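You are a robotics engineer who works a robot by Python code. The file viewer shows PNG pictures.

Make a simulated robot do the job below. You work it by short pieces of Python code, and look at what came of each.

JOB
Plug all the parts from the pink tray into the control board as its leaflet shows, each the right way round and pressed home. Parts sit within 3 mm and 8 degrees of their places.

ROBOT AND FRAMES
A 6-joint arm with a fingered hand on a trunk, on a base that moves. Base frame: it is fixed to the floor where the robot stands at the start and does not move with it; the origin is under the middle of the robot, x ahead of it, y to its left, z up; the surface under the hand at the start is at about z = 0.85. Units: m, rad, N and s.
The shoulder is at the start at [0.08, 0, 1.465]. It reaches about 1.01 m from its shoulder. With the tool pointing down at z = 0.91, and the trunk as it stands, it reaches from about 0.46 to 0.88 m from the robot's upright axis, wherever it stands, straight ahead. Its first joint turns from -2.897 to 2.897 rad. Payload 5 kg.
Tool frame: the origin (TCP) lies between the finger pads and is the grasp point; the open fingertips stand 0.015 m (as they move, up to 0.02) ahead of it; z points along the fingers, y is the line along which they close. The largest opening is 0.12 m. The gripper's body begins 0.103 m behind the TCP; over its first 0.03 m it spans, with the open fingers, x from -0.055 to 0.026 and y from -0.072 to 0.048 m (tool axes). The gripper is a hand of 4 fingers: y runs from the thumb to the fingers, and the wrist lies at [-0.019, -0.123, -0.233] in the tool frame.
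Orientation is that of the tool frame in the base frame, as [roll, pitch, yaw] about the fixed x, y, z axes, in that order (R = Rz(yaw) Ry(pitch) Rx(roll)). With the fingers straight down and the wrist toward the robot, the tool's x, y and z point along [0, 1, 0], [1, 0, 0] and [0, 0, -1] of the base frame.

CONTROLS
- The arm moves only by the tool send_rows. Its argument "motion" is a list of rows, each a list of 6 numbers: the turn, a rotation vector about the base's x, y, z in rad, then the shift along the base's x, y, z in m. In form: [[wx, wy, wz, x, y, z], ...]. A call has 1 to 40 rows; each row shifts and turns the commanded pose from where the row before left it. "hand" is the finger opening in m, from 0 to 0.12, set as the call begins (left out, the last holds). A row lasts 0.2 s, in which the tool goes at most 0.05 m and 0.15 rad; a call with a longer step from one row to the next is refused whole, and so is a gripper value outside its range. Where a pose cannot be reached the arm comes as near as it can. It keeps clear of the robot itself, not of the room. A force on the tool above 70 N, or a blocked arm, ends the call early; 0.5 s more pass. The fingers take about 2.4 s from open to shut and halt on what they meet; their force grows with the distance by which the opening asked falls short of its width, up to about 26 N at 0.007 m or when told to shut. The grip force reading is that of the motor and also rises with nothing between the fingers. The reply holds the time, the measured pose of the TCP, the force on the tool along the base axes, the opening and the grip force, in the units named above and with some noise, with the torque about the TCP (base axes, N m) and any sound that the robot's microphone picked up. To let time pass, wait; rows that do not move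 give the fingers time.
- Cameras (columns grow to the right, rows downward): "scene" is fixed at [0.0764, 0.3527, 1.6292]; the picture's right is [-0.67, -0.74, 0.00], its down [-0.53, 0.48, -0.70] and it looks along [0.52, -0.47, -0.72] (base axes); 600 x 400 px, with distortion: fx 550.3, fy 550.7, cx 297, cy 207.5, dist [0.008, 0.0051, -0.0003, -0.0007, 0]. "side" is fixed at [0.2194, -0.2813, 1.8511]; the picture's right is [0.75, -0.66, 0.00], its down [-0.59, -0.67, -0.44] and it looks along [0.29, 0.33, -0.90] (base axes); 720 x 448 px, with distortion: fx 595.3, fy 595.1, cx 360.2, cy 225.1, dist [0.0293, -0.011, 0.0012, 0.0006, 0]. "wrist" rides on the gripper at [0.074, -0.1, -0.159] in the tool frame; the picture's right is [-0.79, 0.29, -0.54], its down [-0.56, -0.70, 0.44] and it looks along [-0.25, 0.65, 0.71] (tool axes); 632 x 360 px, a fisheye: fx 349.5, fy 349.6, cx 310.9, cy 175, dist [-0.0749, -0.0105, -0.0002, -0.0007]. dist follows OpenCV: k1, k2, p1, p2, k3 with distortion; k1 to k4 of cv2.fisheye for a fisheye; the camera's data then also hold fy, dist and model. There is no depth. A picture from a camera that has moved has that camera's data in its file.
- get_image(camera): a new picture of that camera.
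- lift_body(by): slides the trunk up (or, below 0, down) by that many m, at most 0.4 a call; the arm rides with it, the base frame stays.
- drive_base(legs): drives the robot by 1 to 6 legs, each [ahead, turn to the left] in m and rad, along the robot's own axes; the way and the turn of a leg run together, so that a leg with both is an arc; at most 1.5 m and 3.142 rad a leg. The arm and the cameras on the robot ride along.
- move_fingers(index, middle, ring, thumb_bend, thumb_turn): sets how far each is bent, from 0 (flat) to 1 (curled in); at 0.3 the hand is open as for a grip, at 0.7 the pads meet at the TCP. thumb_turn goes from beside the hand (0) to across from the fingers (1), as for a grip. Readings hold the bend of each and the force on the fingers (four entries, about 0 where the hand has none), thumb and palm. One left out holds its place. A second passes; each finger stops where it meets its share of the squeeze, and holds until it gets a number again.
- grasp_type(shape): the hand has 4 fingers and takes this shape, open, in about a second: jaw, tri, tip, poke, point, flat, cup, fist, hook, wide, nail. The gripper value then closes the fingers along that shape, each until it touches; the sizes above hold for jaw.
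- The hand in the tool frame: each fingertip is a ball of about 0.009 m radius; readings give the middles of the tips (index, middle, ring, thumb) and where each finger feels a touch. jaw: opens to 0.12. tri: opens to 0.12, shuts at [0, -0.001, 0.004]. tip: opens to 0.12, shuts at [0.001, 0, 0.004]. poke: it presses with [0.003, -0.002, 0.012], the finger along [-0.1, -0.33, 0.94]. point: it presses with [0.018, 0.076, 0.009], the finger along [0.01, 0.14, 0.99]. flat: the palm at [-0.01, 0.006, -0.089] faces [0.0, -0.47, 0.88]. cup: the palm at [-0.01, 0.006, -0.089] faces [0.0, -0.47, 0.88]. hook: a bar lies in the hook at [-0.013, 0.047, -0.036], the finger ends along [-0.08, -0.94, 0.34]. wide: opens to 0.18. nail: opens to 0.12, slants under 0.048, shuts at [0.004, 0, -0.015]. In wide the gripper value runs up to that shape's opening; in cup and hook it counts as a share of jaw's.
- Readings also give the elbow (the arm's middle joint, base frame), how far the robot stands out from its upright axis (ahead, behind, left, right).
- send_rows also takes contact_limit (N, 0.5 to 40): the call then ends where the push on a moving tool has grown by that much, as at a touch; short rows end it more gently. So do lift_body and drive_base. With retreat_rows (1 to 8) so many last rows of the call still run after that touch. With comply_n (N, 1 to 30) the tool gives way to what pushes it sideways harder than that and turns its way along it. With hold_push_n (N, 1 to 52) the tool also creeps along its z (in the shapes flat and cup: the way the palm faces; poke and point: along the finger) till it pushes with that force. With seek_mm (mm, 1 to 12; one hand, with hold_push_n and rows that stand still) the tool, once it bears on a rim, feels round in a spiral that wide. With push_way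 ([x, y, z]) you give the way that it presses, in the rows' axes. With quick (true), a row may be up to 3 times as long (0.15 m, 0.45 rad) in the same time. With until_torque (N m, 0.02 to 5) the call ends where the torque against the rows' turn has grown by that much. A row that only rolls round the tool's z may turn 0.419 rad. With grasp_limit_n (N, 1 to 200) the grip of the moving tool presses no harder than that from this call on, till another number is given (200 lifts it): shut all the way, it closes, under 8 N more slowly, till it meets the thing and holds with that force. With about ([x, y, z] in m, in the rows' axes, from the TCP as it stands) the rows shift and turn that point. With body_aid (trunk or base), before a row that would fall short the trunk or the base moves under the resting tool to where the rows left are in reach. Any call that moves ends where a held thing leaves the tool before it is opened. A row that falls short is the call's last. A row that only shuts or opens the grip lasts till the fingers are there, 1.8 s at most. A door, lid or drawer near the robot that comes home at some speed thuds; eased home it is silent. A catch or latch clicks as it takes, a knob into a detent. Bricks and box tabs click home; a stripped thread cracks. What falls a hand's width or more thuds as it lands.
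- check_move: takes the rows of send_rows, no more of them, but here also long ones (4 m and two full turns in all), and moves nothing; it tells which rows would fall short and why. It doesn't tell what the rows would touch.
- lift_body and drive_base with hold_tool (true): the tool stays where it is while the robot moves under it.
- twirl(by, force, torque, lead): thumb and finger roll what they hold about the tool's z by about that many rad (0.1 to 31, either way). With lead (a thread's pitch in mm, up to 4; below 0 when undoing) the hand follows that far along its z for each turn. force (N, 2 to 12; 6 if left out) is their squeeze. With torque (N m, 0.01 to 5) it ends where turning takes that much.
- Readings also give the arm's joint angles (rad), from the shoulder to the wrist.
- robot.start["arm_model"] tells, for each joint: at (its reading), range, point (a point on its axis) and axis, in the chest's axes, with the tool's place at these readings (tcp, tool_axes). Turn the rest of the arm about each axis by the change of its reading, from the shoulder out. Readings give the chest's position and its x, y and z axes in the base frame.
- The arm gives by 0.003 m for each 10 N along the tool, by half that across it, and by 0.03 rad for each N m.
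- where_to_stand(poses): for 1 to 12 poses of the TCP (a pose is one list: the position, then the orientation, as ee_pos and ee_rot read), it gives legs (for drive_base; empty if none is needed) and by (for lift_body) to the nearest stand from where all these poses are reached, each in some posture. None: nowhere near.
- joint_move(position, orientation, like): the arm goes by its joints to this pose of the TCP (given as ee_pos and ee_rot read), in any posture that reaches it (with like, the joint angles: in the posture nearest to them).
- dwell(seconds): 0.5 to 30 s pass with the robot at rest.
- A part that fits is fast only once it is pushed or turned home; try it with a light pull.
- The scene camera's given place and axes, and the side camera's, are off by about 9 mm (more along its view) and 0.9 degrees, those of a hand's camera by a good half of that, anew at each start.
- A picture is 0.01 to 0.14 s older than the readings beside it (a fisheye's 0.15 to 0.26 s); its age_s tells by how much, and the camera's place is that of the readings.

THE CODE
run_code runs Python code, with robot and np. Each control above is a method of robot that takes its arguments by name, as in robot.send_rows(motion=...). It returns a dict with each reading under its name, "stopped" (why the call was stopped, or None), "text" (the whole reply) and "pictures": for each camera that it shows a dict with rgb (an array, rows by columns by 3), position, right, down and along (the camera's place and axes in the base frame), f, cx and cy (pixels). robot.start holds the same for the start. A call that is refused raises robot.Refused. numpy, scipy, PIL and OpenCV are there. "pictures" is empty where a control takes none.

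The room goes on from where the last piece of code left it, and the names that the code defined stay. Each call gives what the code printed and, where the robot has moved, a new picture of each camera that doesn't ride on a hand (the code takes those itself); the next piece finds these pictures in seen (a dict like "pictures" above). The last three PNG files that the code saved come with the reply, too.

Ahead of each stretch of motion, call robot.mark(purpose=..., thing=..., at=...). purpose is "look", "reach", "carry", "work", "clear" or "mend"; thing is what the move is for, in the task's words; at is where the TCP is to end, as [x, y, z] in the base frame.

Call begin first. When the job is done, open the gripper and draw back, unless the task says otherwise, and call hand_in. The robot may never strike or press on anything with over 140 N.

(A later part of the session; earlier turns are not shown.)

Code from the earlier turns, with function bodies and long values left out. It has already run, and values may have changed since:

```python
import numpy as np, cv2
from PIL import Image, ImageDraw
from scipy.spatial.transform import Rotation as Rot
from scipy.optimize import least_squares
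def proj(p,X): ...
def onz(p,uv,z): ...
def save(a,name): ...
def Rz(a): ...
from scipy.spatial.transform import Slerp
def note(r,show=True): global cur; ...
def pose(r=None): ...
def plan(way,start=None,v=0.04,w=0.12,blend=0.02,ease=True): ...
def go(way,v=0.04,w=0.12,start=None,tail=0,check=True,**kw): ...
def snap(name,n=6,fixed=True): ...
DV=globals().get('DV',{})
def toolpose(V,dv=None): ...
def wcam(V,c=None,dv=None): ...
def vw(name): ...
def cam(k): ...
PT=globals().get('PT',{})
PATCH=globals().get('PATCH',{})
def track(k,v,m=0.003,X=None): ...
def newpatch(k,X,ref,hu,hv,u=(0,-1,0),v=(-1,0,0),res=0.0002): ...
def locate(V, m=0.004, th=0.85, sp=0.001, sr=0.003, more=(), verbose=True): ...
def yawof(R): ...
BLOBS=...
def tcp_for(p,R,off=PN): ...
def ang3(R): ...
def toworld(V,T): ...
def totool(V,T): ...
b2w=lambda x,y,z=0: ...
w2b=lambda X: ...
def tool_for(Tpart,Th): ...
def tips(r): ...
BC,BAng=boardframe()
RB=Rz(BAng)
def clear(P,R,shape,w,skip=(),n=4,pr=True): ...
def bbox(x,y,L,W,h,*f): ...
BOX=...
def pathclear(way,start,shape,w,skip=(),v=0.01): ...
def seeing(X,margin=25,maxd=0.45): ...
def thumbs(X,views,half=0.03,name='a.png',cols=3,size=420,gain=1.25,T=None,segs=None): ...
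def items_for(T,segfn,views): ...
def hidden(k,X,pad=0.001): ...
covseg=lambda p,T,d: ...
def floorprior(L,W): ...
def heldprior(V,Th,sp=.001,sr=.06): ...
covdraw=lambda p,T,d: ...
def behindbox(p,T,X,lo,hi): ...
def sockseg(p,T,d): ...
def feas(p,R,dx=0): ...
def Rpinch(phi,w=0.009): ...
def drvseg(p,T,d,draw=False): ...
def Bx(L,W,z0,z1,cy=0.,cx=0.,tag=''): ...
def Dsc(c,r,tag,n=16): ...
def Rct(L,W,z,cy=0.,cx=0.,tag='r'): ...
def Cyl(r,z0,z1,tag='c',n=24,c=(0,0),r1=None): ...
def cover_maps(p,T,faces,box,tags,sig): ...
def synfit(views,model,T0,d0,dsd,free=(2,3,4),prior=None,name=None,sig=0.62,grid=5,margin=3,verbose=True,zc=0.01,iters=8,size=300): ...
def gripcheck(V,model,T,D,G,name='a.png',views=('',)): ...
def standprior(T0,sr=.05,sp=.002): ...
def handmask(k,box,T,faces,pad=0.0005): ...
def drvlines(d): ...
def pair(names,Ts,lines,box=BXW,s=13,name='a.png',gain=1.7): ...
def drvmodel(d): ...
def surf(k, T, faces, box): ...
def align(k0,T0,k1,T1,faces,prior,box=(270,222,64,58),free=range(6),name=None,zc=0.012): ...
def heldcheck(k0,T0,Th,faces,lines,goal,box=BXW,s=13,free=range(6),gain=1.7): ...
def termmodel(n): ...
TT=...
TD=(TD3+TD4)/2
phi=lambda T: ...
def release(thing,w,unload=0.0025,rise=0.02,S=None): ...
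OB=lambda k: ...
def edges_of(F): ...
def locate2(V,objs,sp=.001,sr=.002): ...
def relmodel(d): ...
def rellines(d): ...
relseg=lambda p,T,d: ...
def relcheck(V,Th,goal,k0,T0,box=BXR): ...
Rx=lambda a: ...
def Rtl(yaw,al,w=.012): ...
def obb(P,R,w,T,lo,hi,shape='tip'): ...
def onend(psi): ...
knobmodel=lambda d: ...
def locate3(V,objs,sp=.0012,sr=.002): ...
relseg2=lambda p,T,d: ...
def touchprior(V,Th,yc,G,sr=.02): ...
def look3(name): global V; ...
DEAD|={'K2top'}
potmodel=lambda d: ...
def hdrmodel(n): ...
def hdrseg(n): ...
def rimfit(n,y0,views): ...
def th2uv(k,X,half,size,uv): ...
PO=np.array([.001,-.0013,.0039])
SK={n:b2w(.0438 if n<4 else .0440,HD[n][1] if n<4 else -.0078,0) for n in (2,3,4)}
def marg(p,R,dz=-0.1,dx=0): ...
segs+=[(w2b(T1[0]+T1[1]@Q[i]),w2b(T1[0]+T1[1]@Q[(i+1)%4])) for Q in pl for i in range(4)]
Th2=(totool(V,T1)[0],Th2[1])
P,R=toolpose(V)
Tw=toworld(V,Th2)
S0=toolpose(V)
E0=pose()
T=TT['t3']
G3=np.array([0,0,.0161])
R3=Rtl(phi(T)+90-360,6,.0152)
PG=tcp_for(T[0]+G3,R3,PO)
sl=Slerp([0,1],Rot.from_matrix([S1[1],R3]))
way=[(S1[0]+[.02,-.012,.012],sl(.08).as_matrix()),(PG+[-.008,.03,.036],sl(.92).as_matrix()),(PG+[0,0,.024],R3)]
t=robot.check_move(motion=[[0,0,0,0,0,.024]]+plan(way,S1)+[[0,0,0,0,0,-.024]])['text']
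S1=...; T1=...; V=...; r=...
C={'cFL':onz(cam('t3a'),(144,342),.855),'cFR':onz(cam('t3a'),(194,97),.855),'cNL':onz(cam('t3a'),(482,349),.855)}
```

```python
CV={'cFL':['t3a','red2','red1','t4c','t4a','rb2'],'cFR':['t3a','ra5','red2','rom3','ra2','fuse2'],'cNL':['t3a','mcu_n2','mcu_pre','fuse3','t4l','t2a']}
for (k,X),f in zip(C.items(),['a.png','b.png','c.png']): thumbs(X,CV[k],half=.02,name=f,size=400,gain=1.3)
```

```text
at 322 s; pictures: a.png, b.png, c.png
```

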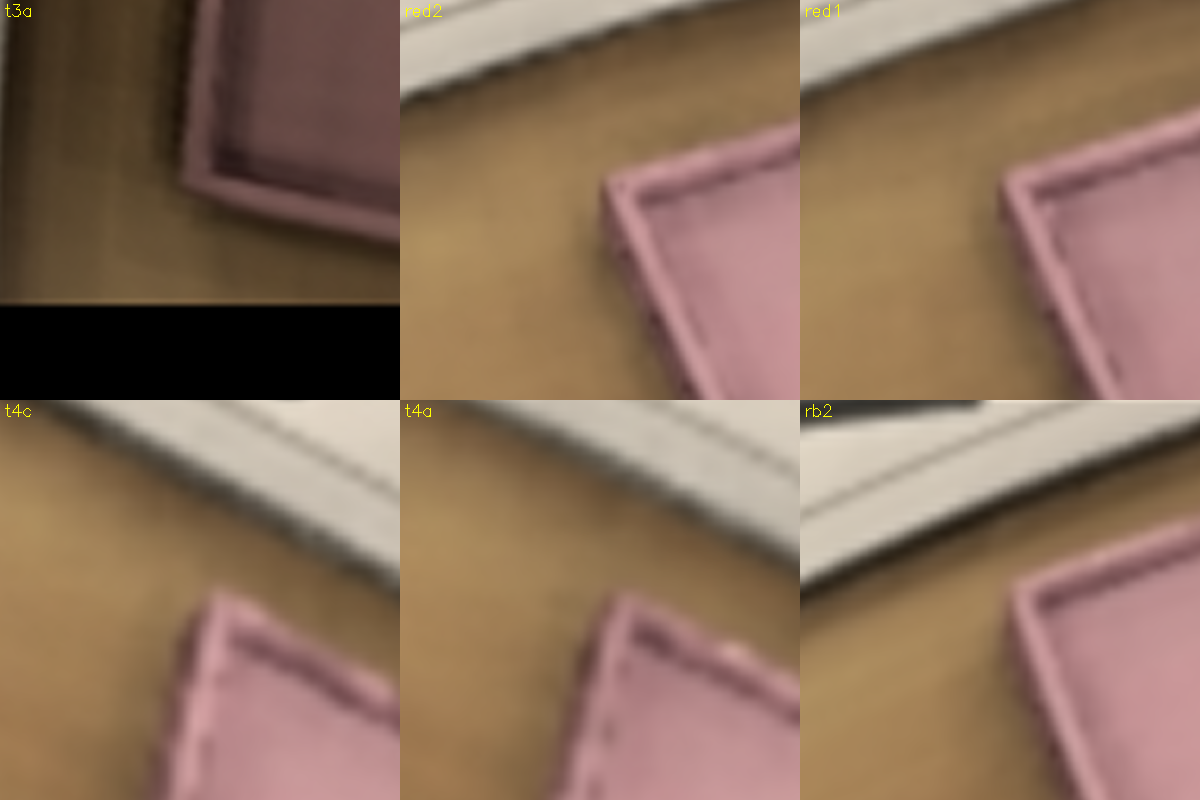

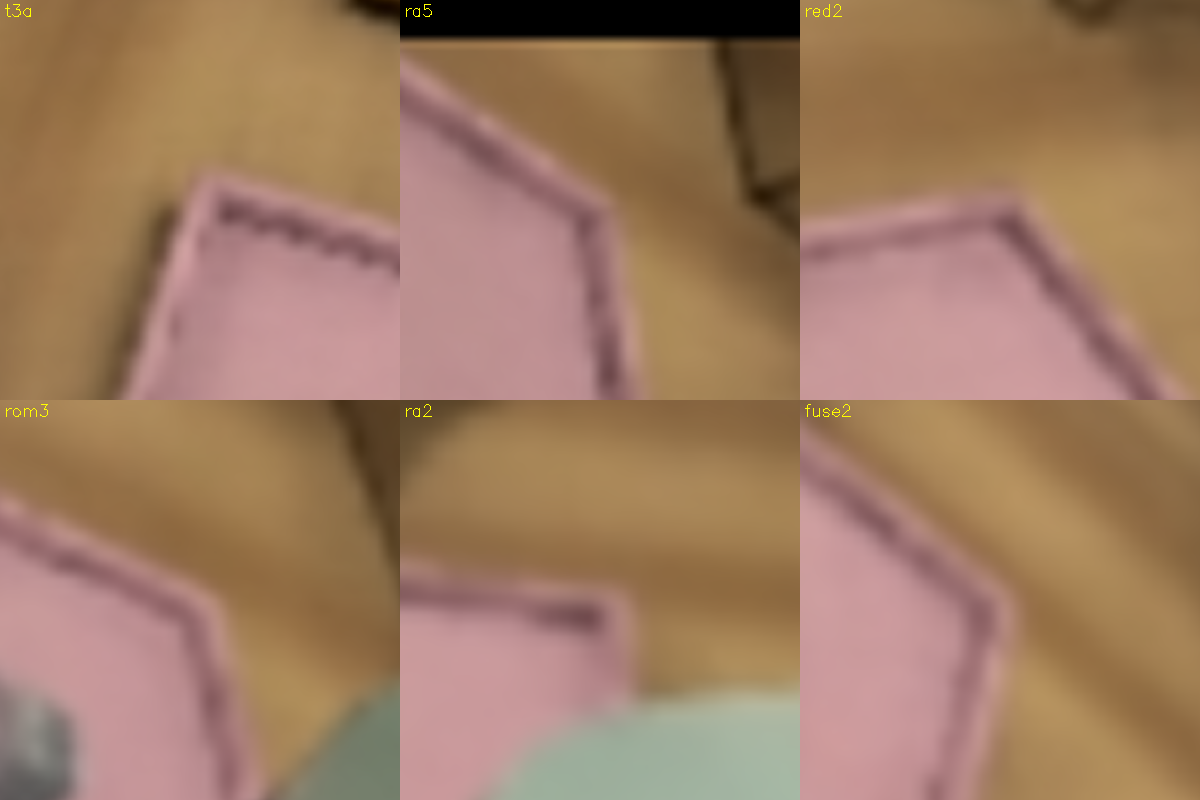

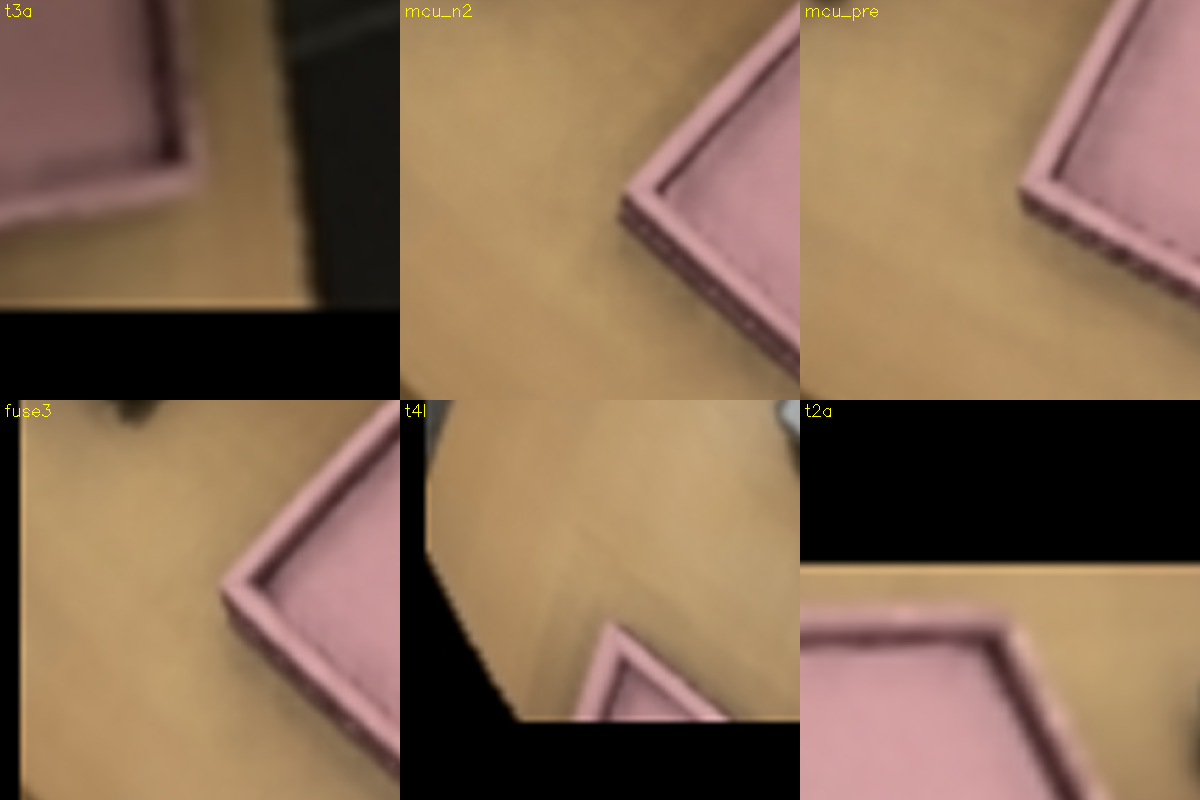

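```python
CO={'cFL':[(198,177),(221,190),(220,185),(220,207),(226,207),(225,193)],'cFR':[(210,187),(205,205),(215,197),(210,203),(220,196),(205,203)],'cNL':[(192,176),(240,195),(238,186),(236,186),(215,240),(207,218)]}
more=[]
for k in C:
    uv=[th2uv(v,C[k],.02,400,u) for v,u in zip(CV[k],CO[k])]
    f=lambda X: np.r_[np.concatenate([proj(cam(v),X)-u for v,u in zip(CV[k][1:],uv[1:])])/.4,(X[2]-.8555)/.0005]
    s=least_squares(f,C[k]); PT[k]=s.x; print(k,s.x,np.round(s.fun,1)); more.append((k,uv[0],.4))
k='_t3'; PT[k]=TT['t3'][0]+[0,0,.018]; more.append((k,proj(cam('t3a'),T1[0]+[0,0,.018]),.4))
def locmore(V,more,sp=.001,sr=.002):
    X=np.array([PT[o[0]] for o in more]); U=np.array([o[1] for o in more]); Sg=np.array([o[2] for o in more])[:,None]
    f=lambda d: np.r_[((proj(wcam(V,None,d),X)-U)/Sg).ravel(),d/np.array([sr]*3+[sp]*3)]
    s=least_squares(f,np.zeros(6),x_scale=1e-3); DV[V['name']]=s.x; P,R=toolpose(V); print('res',np.round(s.fun,1),'pos',P,'vis-ee',np.round((P-pose(V['r'])[0])*1000,1),'DV',np.round(s.x*1000,1))
locmore(V,more)
T1=gripcheck(V,termmodel(3),TT['t3'],TD,G3,name='b.png',views=('',))
```

```text
cFL [ 0.7177 -0.0201  0.8551] [-0.1 -0.6  0.2  1.   1.   0.4 -0.6  0.2 -1.2 -1.3 -0.7]
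cFR [ 0.7121 -0.2207  0.8553] [ 1.3 -0.1 -1.3  0.2  0.3  0.1 -1.8  0.7  1.3  0.7 -0.3]
cNL [ 0.4212 -0.0111  0.856 ] [ 0.  -0.9 -0.4 -0.9 -1.1  0.8 -0.5  1.  -1.9  0.3  0.9]
res [ 0.6 -1.2 -0.2 -0.6  0.6 -0.7 -0.7  2.1 -0.2  0.4  0.1  0.3 -0.  -0.8] pos [ 0.6282 -0.0789  0.8989] vis-ee [-0.6  0.4 -1.4] DV [-0.4  0.7  0.3  0.3 -0.  -0.8]
syn [ 0.6265 -0.0799  0.8525] [  0.    0.  164.9] d  sd [11.4  0.1  0.1] [('t3a', 4.2)]
grip point in tool [-4.5  0.1 30.1] rel yaw 275.4
at 322 s; pictures: b.png
```

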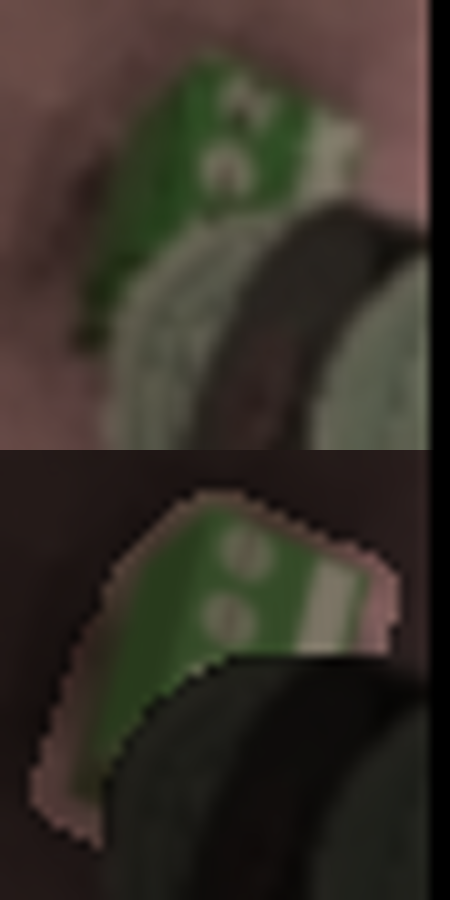

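```python
T3=(np.array([.6265,-.0797,.8525]),Rz(np.radians(163.3))); PO3=np.array([.0008,-.0003,.0043])
R3=Rtl(phi(T3)+90-360,6,.0152); PG=tcp_for(T3[0]+G3,R3,PO3)
robot.mark(purpose='reach',thing='3-pin green terminal',at=[float(x) for x in PG])
r=go([(PG,R3)],v=0.012,start=toolpose(V),contact_limit=3,tail=1); tips(r)
V=snap('t3b'); DV['t3b']=DV['t3a'].copy()
for k in ('cFL','cFR','cNL'):
    newpatch(k,PT[k],'t3a',.005,.005)
    print(k,track(k,wcam(V),.003),proj(wcam(V),PT[k]))
T1=gripcheck(V,termmodel(3),T3,TD,G3,name='a.png'); print(toolpose(V)[0],PG)
save(V['wrist']['f32']*1.3,'b.png')
```

```text
t 323.2 stop None pos [0.6244, -0.08, 0.8719] rot [3.098, -0.099, -0.345] F [0.4, 0.1, 0.4] M [0.0, 0.01, 0.0] open 0.0249 grip 0.0 ff [0.1, 0.0, 0.0, 0.0, 0.0, 0.1]
   tips [0.0009, 0.0204, 0.0049] [0.0002, -0.0221, 0.0031] touch None mean None heard None
cFL (array([134.1526, 328.3811]), 0.949769139289856) [135.2107 327.9024]
cFR (None, 0) [200.5193  67.8362]
cNL (None, 0) [499.4369 341.4351]
syn [ 0.6284 -0.0781  0.8525] [  0.    0.  162.1] d  sd [6.7 0.  0.1] [('t3b', 4.1)]
grip point in tool [ 3.8 -2.2  2.4] rel yaw 272.0
[ 0.6239 -0.0787  0.8707] [ 0.6253 -0.0794  0.8728]
at 323 s; pictures: scene, side, a.png, b.png
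```

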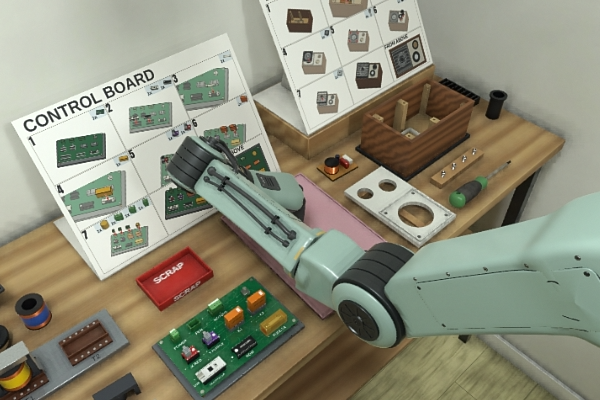

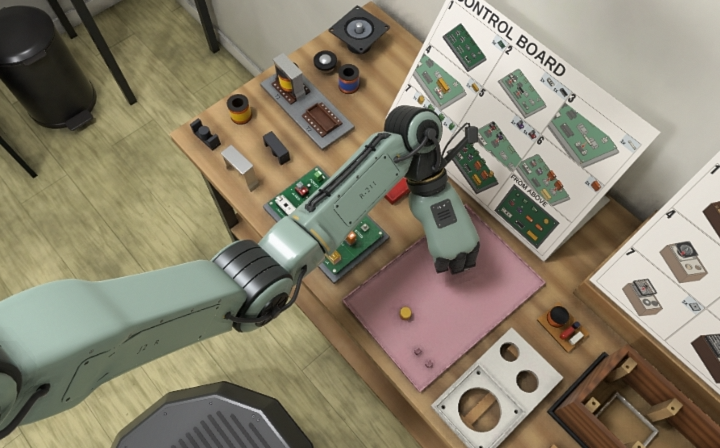

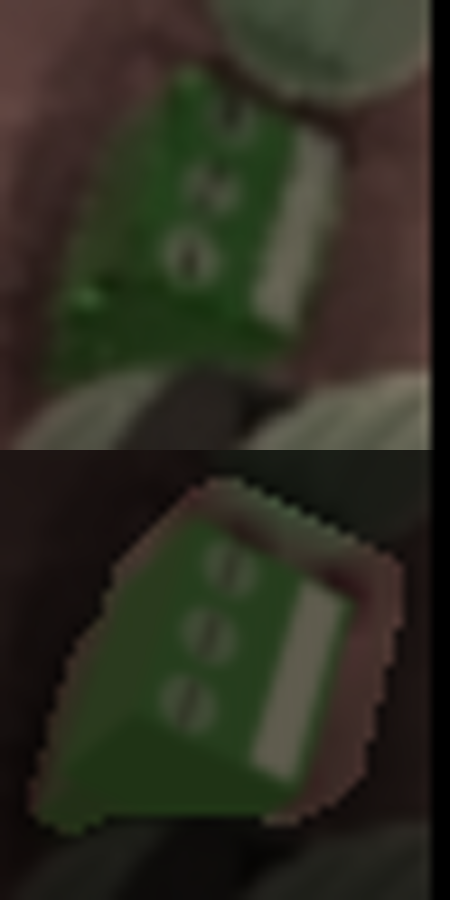

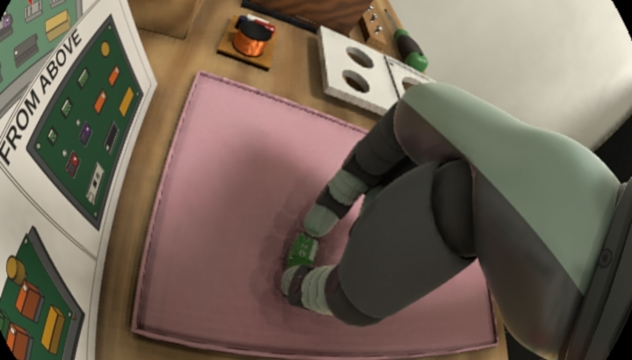

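```python
ims=[]
for k in ('cFL','cFR','cNL'):
    thumbs(PT[k],['t3a','t3b'],half=.02,name='a.png',size=400,gain=1.5,cols=1); ims.append(np.array(Image.open('a.png')))
save(np.hstack(ims),'a.png'); PC={v:cam(v) for v in ('t3a','t3b')}
for k in ('cFL','cFR','cNL'): PATCH.pop(k)
```

```text
at 323 s; pictures: a.png
```

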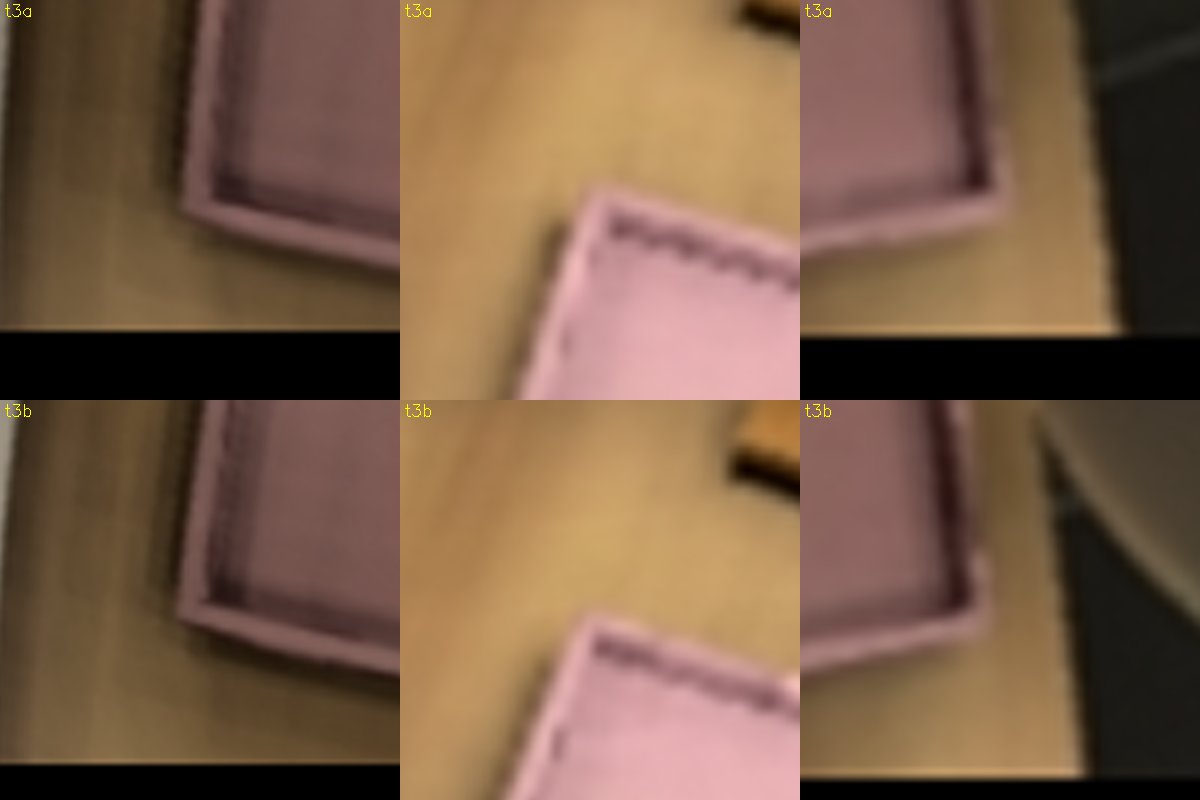

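```python
note(robot.dwell(seconds=0.5))
V=snap('t3c'); DV['t3c']=DV['t3a'].copy()
T1=gripcheck(V,termmodel(3),T3,TD,G3,name='b.png'); print(toolpose(V)[0],PG)
ims=[]
for k in ('cFL','cFR','cNL'):
    thumbs(PT[k],['t3a','t3c'],half=.02,name='a.png',size=400,gain=1.5,cols=1); ims.append(np.array(Image.open('a.png')))
save(np.hstack(ims),'a.png')
```

```text
t 323.7 stop None pos [0.6246, -0.08, 0.8724] rot [3.098, -0.099, -0.345] F [0.3, 0.5, 0.7] M [-0.01, 0.01, 0.01] open 0.0249 grip 0.0 ff [0.0, 0.0, 0.0, 0.0, 0.0, 0.0]
syn [ 0.6271 -0.0789  0.8525] [  0.    0.  162.3] d  sd [6.6 0.  0. ] [('t3c', 3.7)]
grip point in tool [ 2.6 -1.   2.8] rel yaw 272.2
[ 0.6241 -0.0788  0.8711] [ 0.6253 -0.0794  0.8728]
at 324 s; pictures: scene, side, b.png, a.png
```

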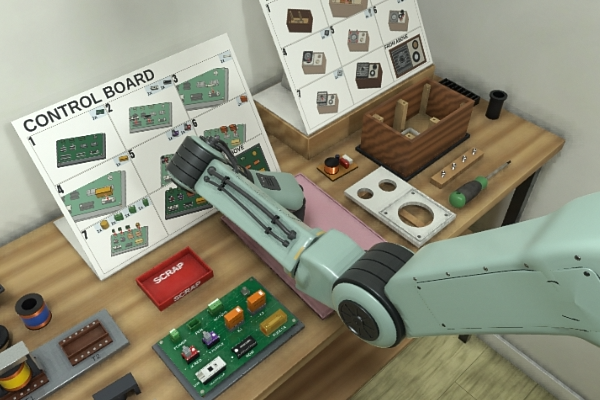

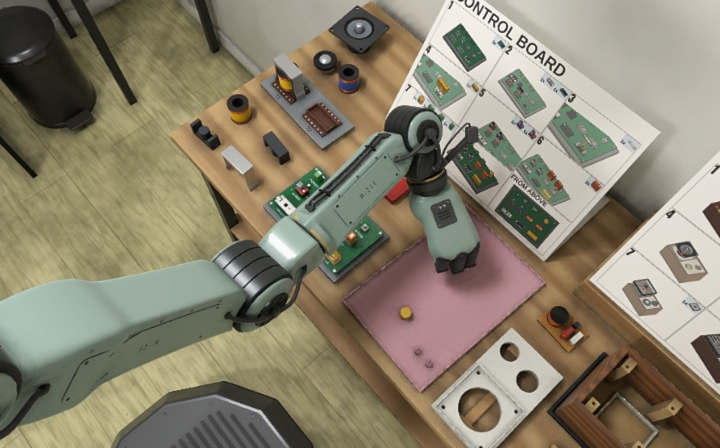

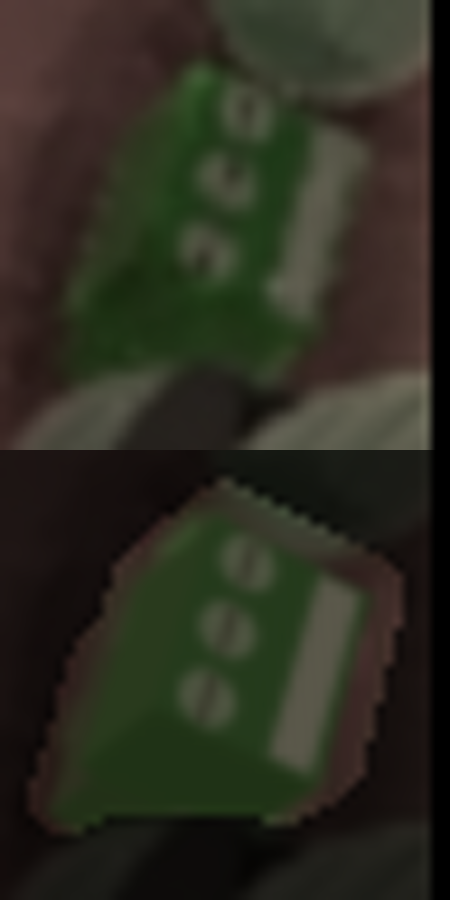

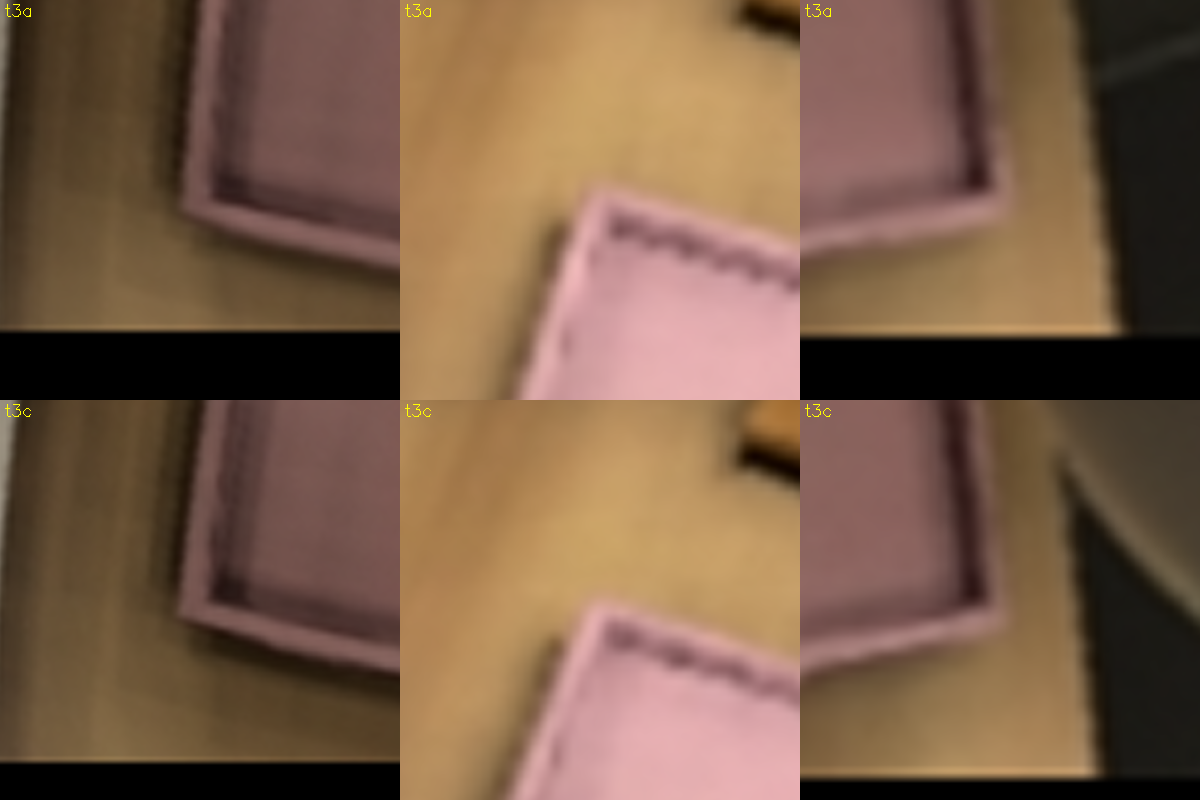

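```python
more=[(k,th2uv('t3c',PT[k],.02,400,u),.3) for k,u in (('cFL',(197,203)),('cFR',(200,215)),('cNL',(195,213)))]
PT['_t3']=T3[0]+[0,0,.018]; more.append(('_t3',proj(cam('t3c'),T1[0]+[0,0,.018]),.3))
locmore(V,more)
T1=gripcheck(V,termmodel(3),T3,TD,G3,name=None); P,R=toolpose(V); print(tcp_for(T1[0]+G3,R,PO3)-P)
```

```text
res [ 0.6 -0.1 -0.5 -1.1 -0.1 -0.6 -0.3  0.9 -0.9 -0.4  1.5  0.2 -0.4  0.2] pos [ 0.624  -0.0792  0.8722] vis-ee [-0.6  0.8 -0.2] DV [-1.8 -0.7  2.9  0.2 -0.4  0.2]
syn [ 0.6264 -0.0798  0.8525] [  0.    0.  162.4] d  sd [6.7 0.  0.1] [('t3c', 3.5)]
grip point in tool [ 2.2 -0.4  3.8] rel yaw 272.2
[ 0.0013 -0.0003  0.0006]
at 324 s; pictures: none, as the robot has not moved
```

```python
T3=T1; d=np.array([.0011,-.0002,.0004])
robot.mark(purpose='reach',thing='3-pin green terminal',at=[float(x) for x in P+d])
r=note(robot.send_rows(motion=[[0,0,0,*map(float,d)],[0.]*6,[0.]*6,[0.]*6],hand=0.0,grasp_limit_n=6)); tips(r)
V=snap('t3d'); DV['t3d']=DV['t3c'].copy()
ims=[]
for k in ('cFL','cFR','cNL'):
    thumbs(PT[k],['t3c','t3d'],half=.02,name='a.png',size=400,gain=1.5,cols=1); ims.append(np.array(Image.open('a.png')))
save(np.hstack(ims),'a.png')
Ta=align('t3c',T3,'t3d',T3,termmodel(3)(TD),standprior(T3),zc=.016); print(Ta[0],ang3(Ta[1])); Th3=totool(V,Ta); print(np.round((Th3[0]+Th3[1]@G3)*1000,1))
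pair(['t3c','t3d'],[T3,Ta],edges_of(termmodel(3)(TD)[:11]),box=(276,225,326,275),s=11,name='b.png',gain=2.2)
```

```text
t 325.0 stop None pos [0.6241, -0.08, 0.8734] rot [3.098, -0.099, -0.345] F [0.2, -0.4, -0.9] M [0.0, 0.02, -0.01] open 0.0121 grip 6.5 ff [5.2, 0.1, 0.0, 0.0, 5.2, 0.0]
   tips [0.0016, 0.0136, 0.0052] [0.0009, -0.0149, 0.0029] touch [[0.0008, 0.0083, 0.0042], None, None, [0.0009, -0.0066, 0.0035]] mean [0.12, 0.19, 0.29] heard None
align n 347 rms 0.35 sd [20.1 13.8 16.9  0.1  0.1  0.2]
[ 0.6267 -0.0789  0.8525] [  2.5   1.1 165.4]
[ 1.2 -3.3  5.6]
at 325 s; pictures: scene, side, a.png, b.png
```

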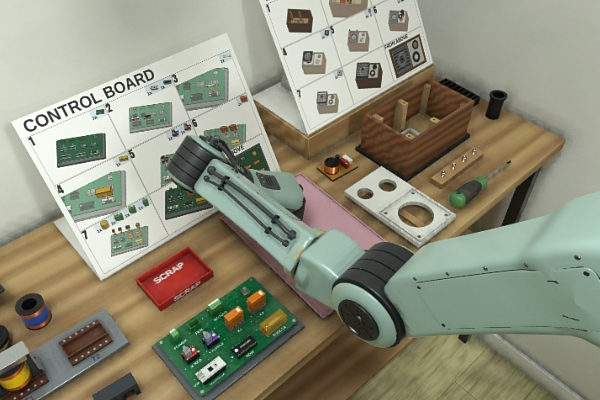

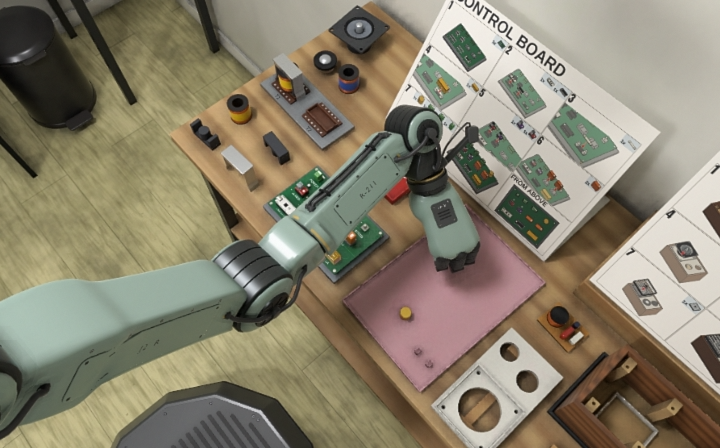

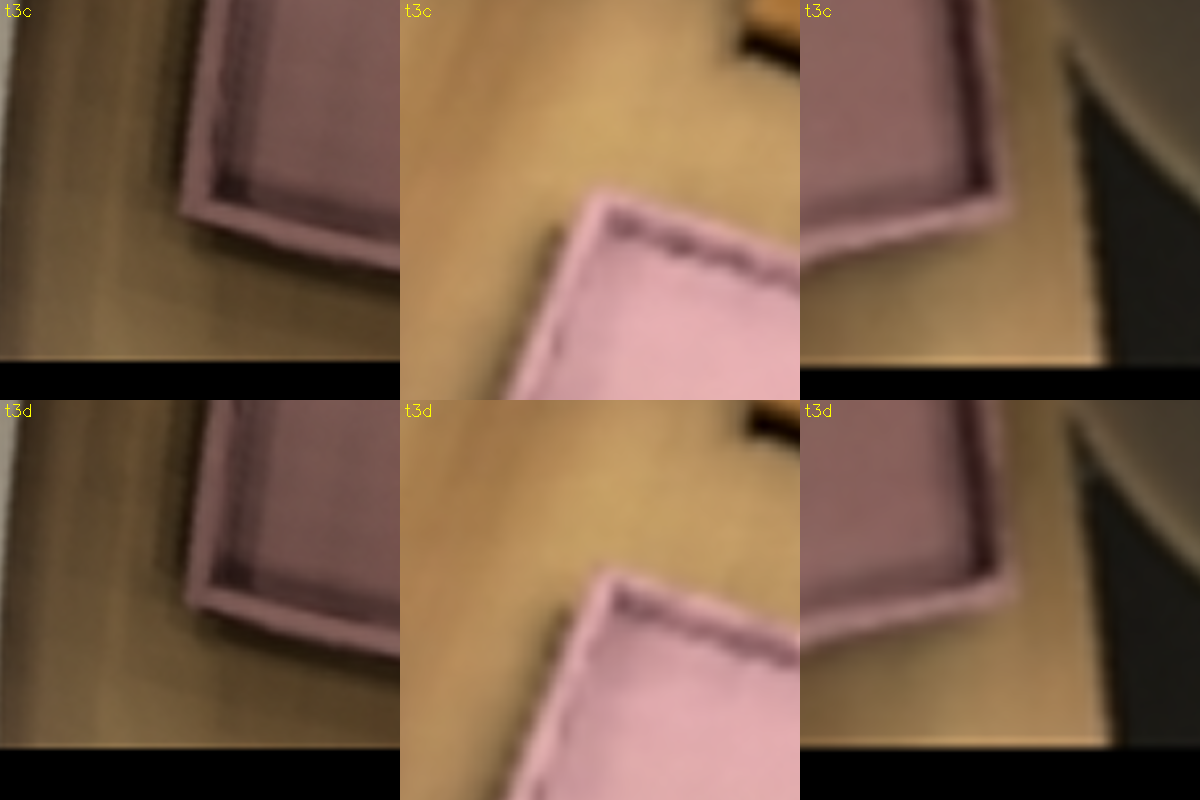

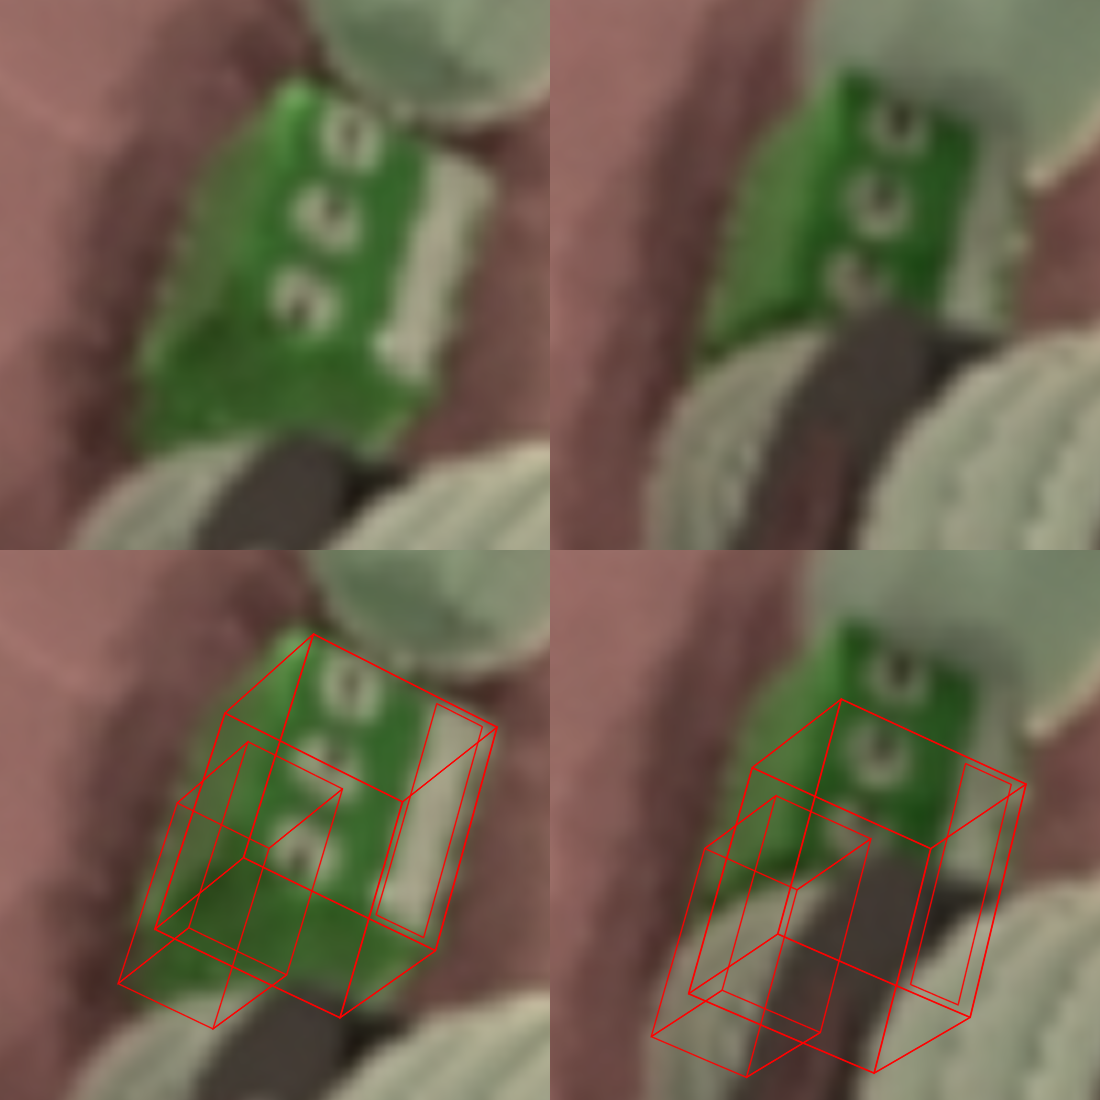

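```python
more=[(k,th2uv('t3d',PT[k],.02,400,u),.3) for k,u in (('cFL',(207,192)),('cFR',(206,182)),('cNL',(204,185)))]
locmore(V,more)
Ti=toworld(V,totool(vw('t3c'),T3)); Ti=(np.r_[Ti[0][:2],.8525],Ti[1])
Ta=align('t3c',T3,'t3d',Ti,termmodel(3)(TD),standprior(T3),zc=.016); print(Ta[0],ang3(Ta[1])); Th3=totool(V,Ta); print(np.round((Th3[0]+Th3[1]@G3)*1000,1))
Tb,_=synfit([('t3d',1)],termmodel(3),Ta,TD,[0]*len(TD),free=range(6),prior=standprior(T3,sr=.03,sp=.001),name='a.png',size=450); Th=totool(V,Tb); print('grip point in tool',np.round((Th[0]+Th[1]@G3)*1000,1))
```

```text
res [-0.5  0.1  0.3  0.6  0.1 -0.5  0.6  0.6  0.2  0.7  0.6 -0.8] pos [ 0.6244 -0.0794  0.8732] vis-ee [ 0.3  0.6 -0.2] DV [ 1.1  1.2  0.4  0.7  0.6 -0.8]
align n 537 rms 0.39 sd [14.1  9.7  8.9  0.1  0.1  0.2]
[ 0.6268 -0.0799  0.8525] [ -3.7   0.5 162.1]
[1.9 0.4 4.9]
syn [ 0.6263 -0.0806  0.8526] [ -1.5  -0.9 162.9] d  sd [17.9 15.6 11.5  0.2  0.2  0.2] [('t3d', 3.6)]
grip point in tool [2.  0.6 4.7]
at 325 s; pictures: a.png
```

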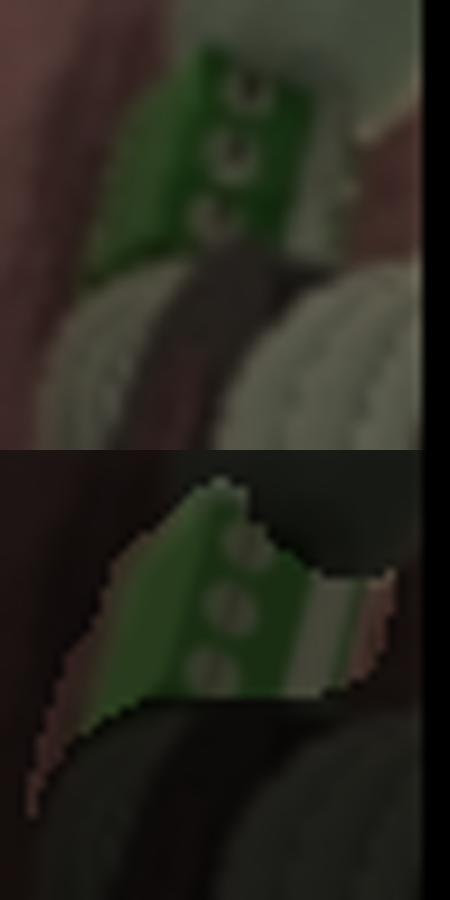

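```python
Rq=Rot.from_euler('xyz',[-1.5,0,162.6],degrees=True).as_matrix(); gW=Tb[0]+Tb[1]@G3
Th3=totool(V,(gW-Rq@G3,Rq)); P,R=toolpose(V); BOX.pop('t3',None)
Ph,Rh=tool_for((b2w(.0439,.0352,.0145),RB),Th3); print(Ph,yawof(Rh))
Rr=lambda a: Rz(np.radians(a))@R
way=[(P+[0,0,.014],R),(P+[-.012,.02,.04],Rr(25)),(np.array([.59,.04,.925]),Rr(100)),(np.array([.556,.145,.928]),Rr(180)),(Ph+[0,0,.017],Rh),(Ph,Rh)]
pathclear(way,(P,R),'tip',.0125,skip=('floor',)); rows=plan(way,(P,R),.035,.135); t=robot.check_move(motion=rows)['text']; print(len(rows),t,max(np.linalg.norm(x[:3]) for x in rows))
Ps,Rs=tool_for((b2w(.0439,.0352,0),RB),Th3); clear(Ps,Rs,'tip',.0115,skip=('s_t3',))
if t.startswith('every'):
    robot.mark(purpose='carry',thing='3-pin green terminal',at=[float(x) for x in Ph])
    r=go(way,v=.035,w=.135,start=(P,R),tail=3); tips(r)
    V=snap('t3e'); locate(V)
    Tw=toworld(V,Th3); print(np.round(w2b(Tw[0])*1000,1),ang3(RB.T@Tw[1]))
    T1,_=synfit([('t3e',1),('t3e.scene',.8),('t3e.side',.4)],termmodel(3),Tw,TD,[0]*len(TD),free=range(6),prior=heldprior(V,Th3,.001,.02),name='a.png',size=420)
    print('fit',np.round(w2b(T1[0])*1000,1),ang3(RB.T@T1[1]),'top',np.round(w2b(T1[0]+T1[1]@G3)*1000,1))
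    thumbs(Tw[0]+[0,0,.004],['t3e','t3e.scene','t3e.side'],half=.025,name='b.png',T=Tw,segs=edges_of(termmodel(3)(TD)[:10]))
    thumbs(Tw[0]+[0,0,.004],['t3e','t3e.scene','t3e.side'],half=.025,name='c.png')
```

```text
[0.5414 0.1604 0.9058] 88.0547043641998
path: least room at [0.5414 0.1604 0.9058] [(8.9, 's_t4b', 'thumb'), (9.1, 's_t2b', 'index')]
28 every row is in reach
fingertips at the last pose, as now bent (base frame): [[0.541, 0.173, 0.902], [0.559, 0.15, 0.964], [0.582, 0.144, 0.971], [0.542, 0.144, 0.902]] 0.13339119158978566
[(1.8, 's_t4b', 'thumb'), (2.5, 's_t2b', 'index'), (3.3, 'board', 'tnail'), (6.7, 's_t2', 'index')]
t 331.5 stop None pos [0.5428, 0.1586, 0.9055] rot [3.075, -0.105, 3.11] F [-1.0, -0.4, 0.0] M [0.0, 0.02, 0.01] open 0.0113 grip 6.3 ff [5.3, 0.0, 0.0, 0.1, 5.5, 0.0]
   tips [0.0016, 0.0136, 0.0052] [-0.0004, -0.0151, 0.004] touch [[0.0018, 0.0081, 0.0039], None, None, [0.0012, -0.0068, 0.003]] mean [0.01, 0.11, 0.19] heard None
t3e marks 11 / 11 rms 0.13 pos [0.5411 0.1587 0.9043] yaw 87.98 | vis-ee [-1.7  0.1 -1.2] [-2.2 -1.1  3.2] | vis-cam [ 1.8  1.4 -0.7 -1.5  1.3  0.7]
[43.5 33.4 13. ] [-0.4  0.3 -0.1]
syn [0.5388 0.1591 0.884 ] [-1.3 -1.7  1.5] d  sd [10.5  7.6  6.   0.1  0.1  0.2] [('t3e', 14.8), ('t3e.scene', 10.3), ('t3e.side', 8.6)]
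fit [43.7 32.9 13.2] [-1.3 -1.7  1. ] top [43.2 33.3 29.3]
at 332 s; pictures: scene, side, a.png, b.png, c.png
```

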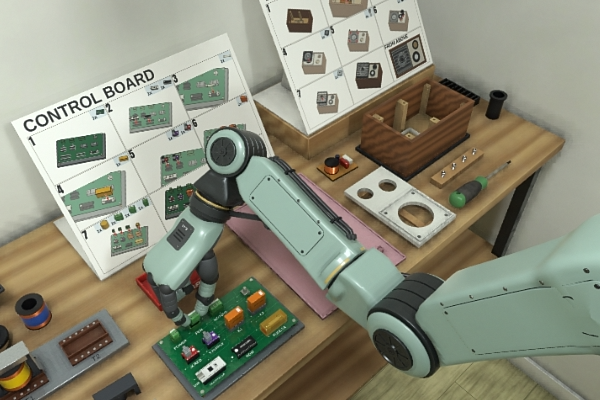

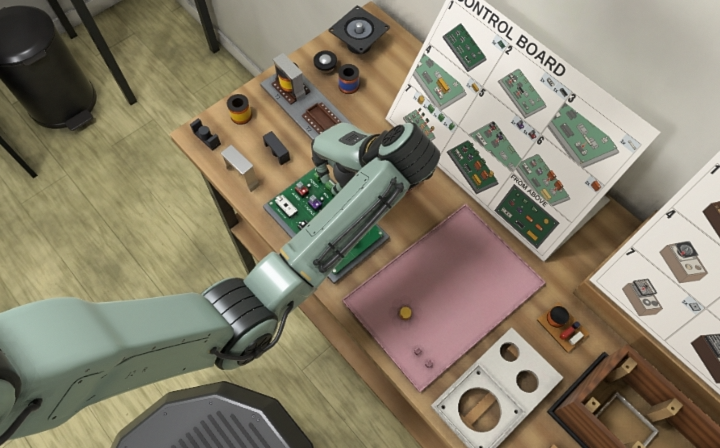

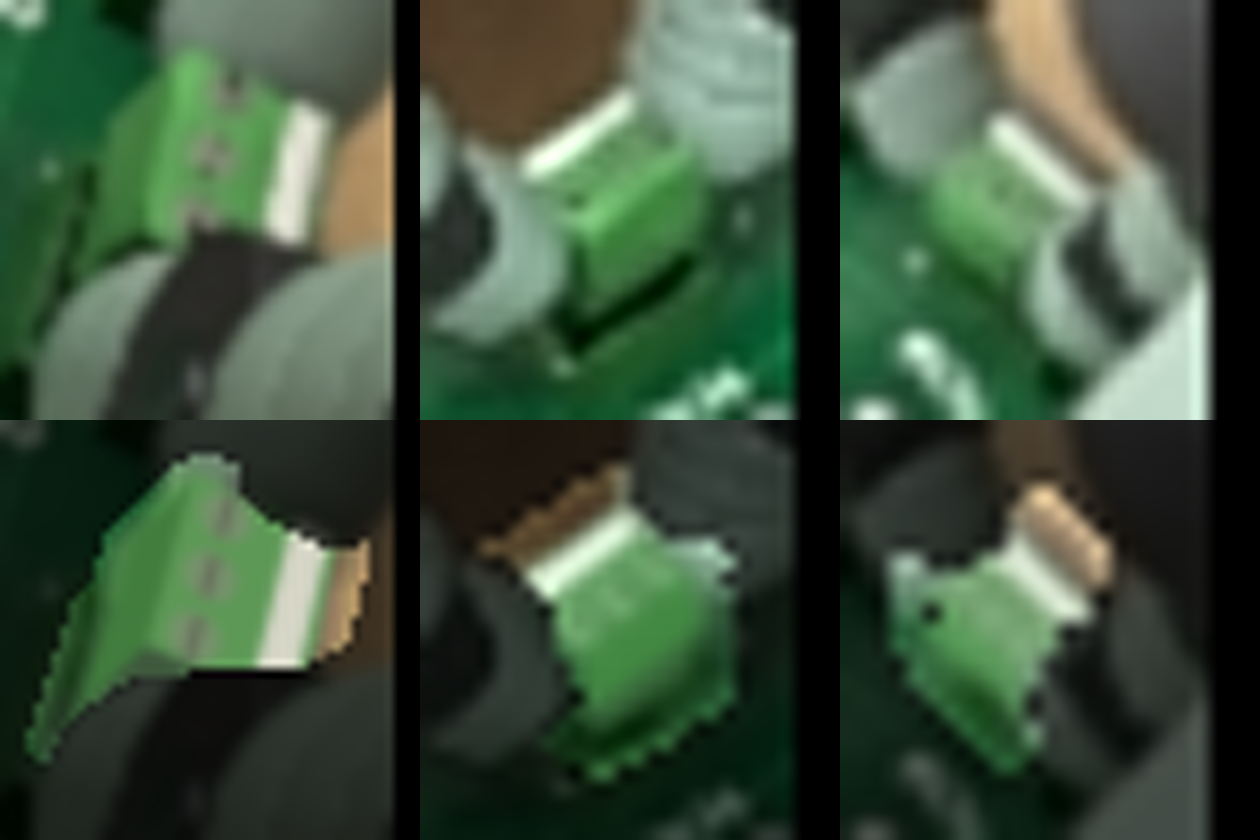

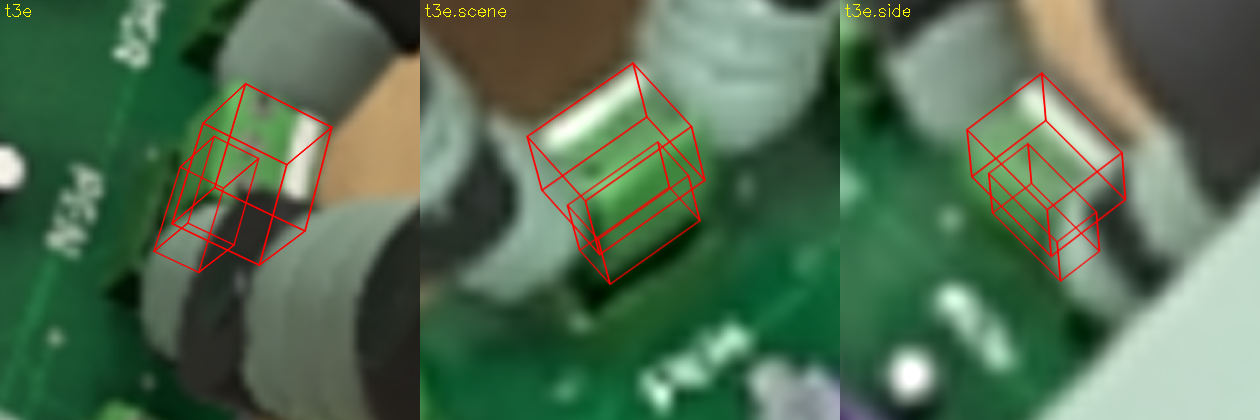

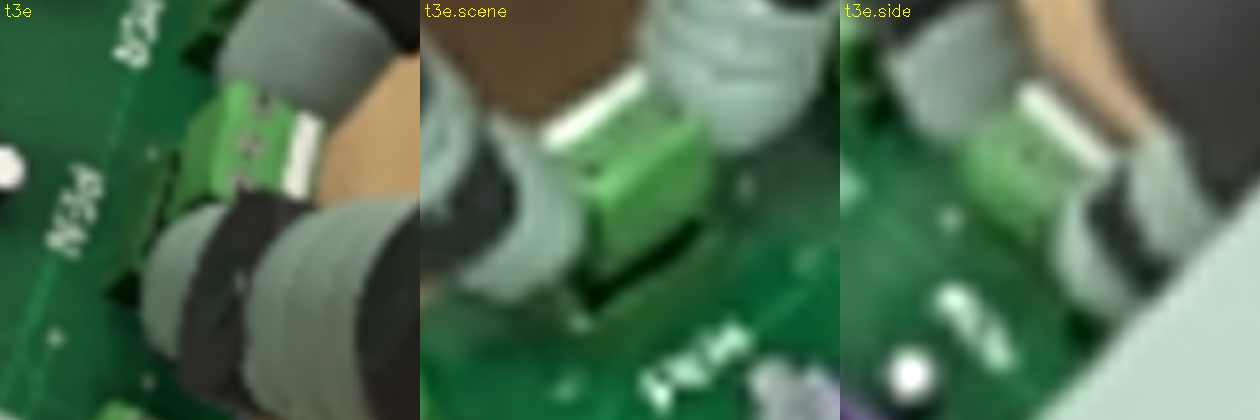

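```python
P,R=toolpose(V)
robot.mark(purpose='carry',thing='3-pin green terminal',at=[float(x) for x in P+[.0003,.002,-.007]])
rows=[[0,0,0,.0003,.0019,-.0003]]+[[0,0,0,0,0,-.0012]]*9+[[0.]*6]
r=note(robot.send_rows(motion=rows,contact_limit=3.5)); tips(r); print(r['text'].splitlines()[-1])
V=snap('t3f'); locate(V)
Tw=toworld(V,Th3); print(np.round(w2b(Tw[0])*1000,1),ang3(RB.T@Tw[1]))
T1,_=synfit([('t3f',1),('t3f.scene',.8),('t3f.side',.4)],termmodel(3),Tw,TD,[0]*len(TD),free=range(6),prior=heldprior(V,Th3,.001,.02))
print('fit',np.round(w2b(T1[0])*1000,1),ang3(RB.T@T1[1]),'top',np.round(w2b(T1[0]+T1[1]@G3)*1000,1))
thumbs(Tw[0]+[0,0,.008],['t3f','t3f.scene','t3f.side'],half=.03,name='c.png')
```

```text
t 333.8 stop stopped in row 9: the force on the tool changed by as much as was asked; the commanded pose now lies on the row's line, as far along as the tool got pos [0.5434, 0.1615, 0.8999] rot [3.075, -0.105, 3.11] F [-0.4, 0.3, 1.4] M [0.0, -0.02, -0.03] open 0.0112 grip 5.9 ff [5.6, 0.1, 0.0, 0.0, 5.8, 0.1]
   tips [0.0016, 0.0136, 0.0052] [-0.0004, -0.0151, 0.004] touch [[0.0022, 0.0082, 0.0042], None, None, [0.0004, -0.0069, 0.0041]] mean None heard None
stopped in row 9: the force on the tool changed by as much as was asked; the commanded pose now lies on the row's line, as far along as the tool got
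t3f marks 11 / 11 rms 0.15 pos [0.5421 0.1606 0.8984] yaw 87.92 | vis-ee [-1.3 -0.9 -1.5] [-0.4 -0.7  2.3] | vis-cam [-0.1  0.1 -0.3 -1.   0.1 -0.7]
[44.5 35.3  7.1] [-0.3  0.3 -0.1]
syn [0.5406 0.1612 0.8781] [-1.5 -4.   1.7] d  sd [10.6  9.3  5.9  0.1  0.1  0.1] [('t3f', 14.8), ('t3f.scene', 10.4), ('t3f.side', 8.8)]
fit [45.4 35.   7.3] [-1.5 -4.   1.2] top [44.3 35.4 23.4]
at 334 s; pictures: scene, side, c.png
```

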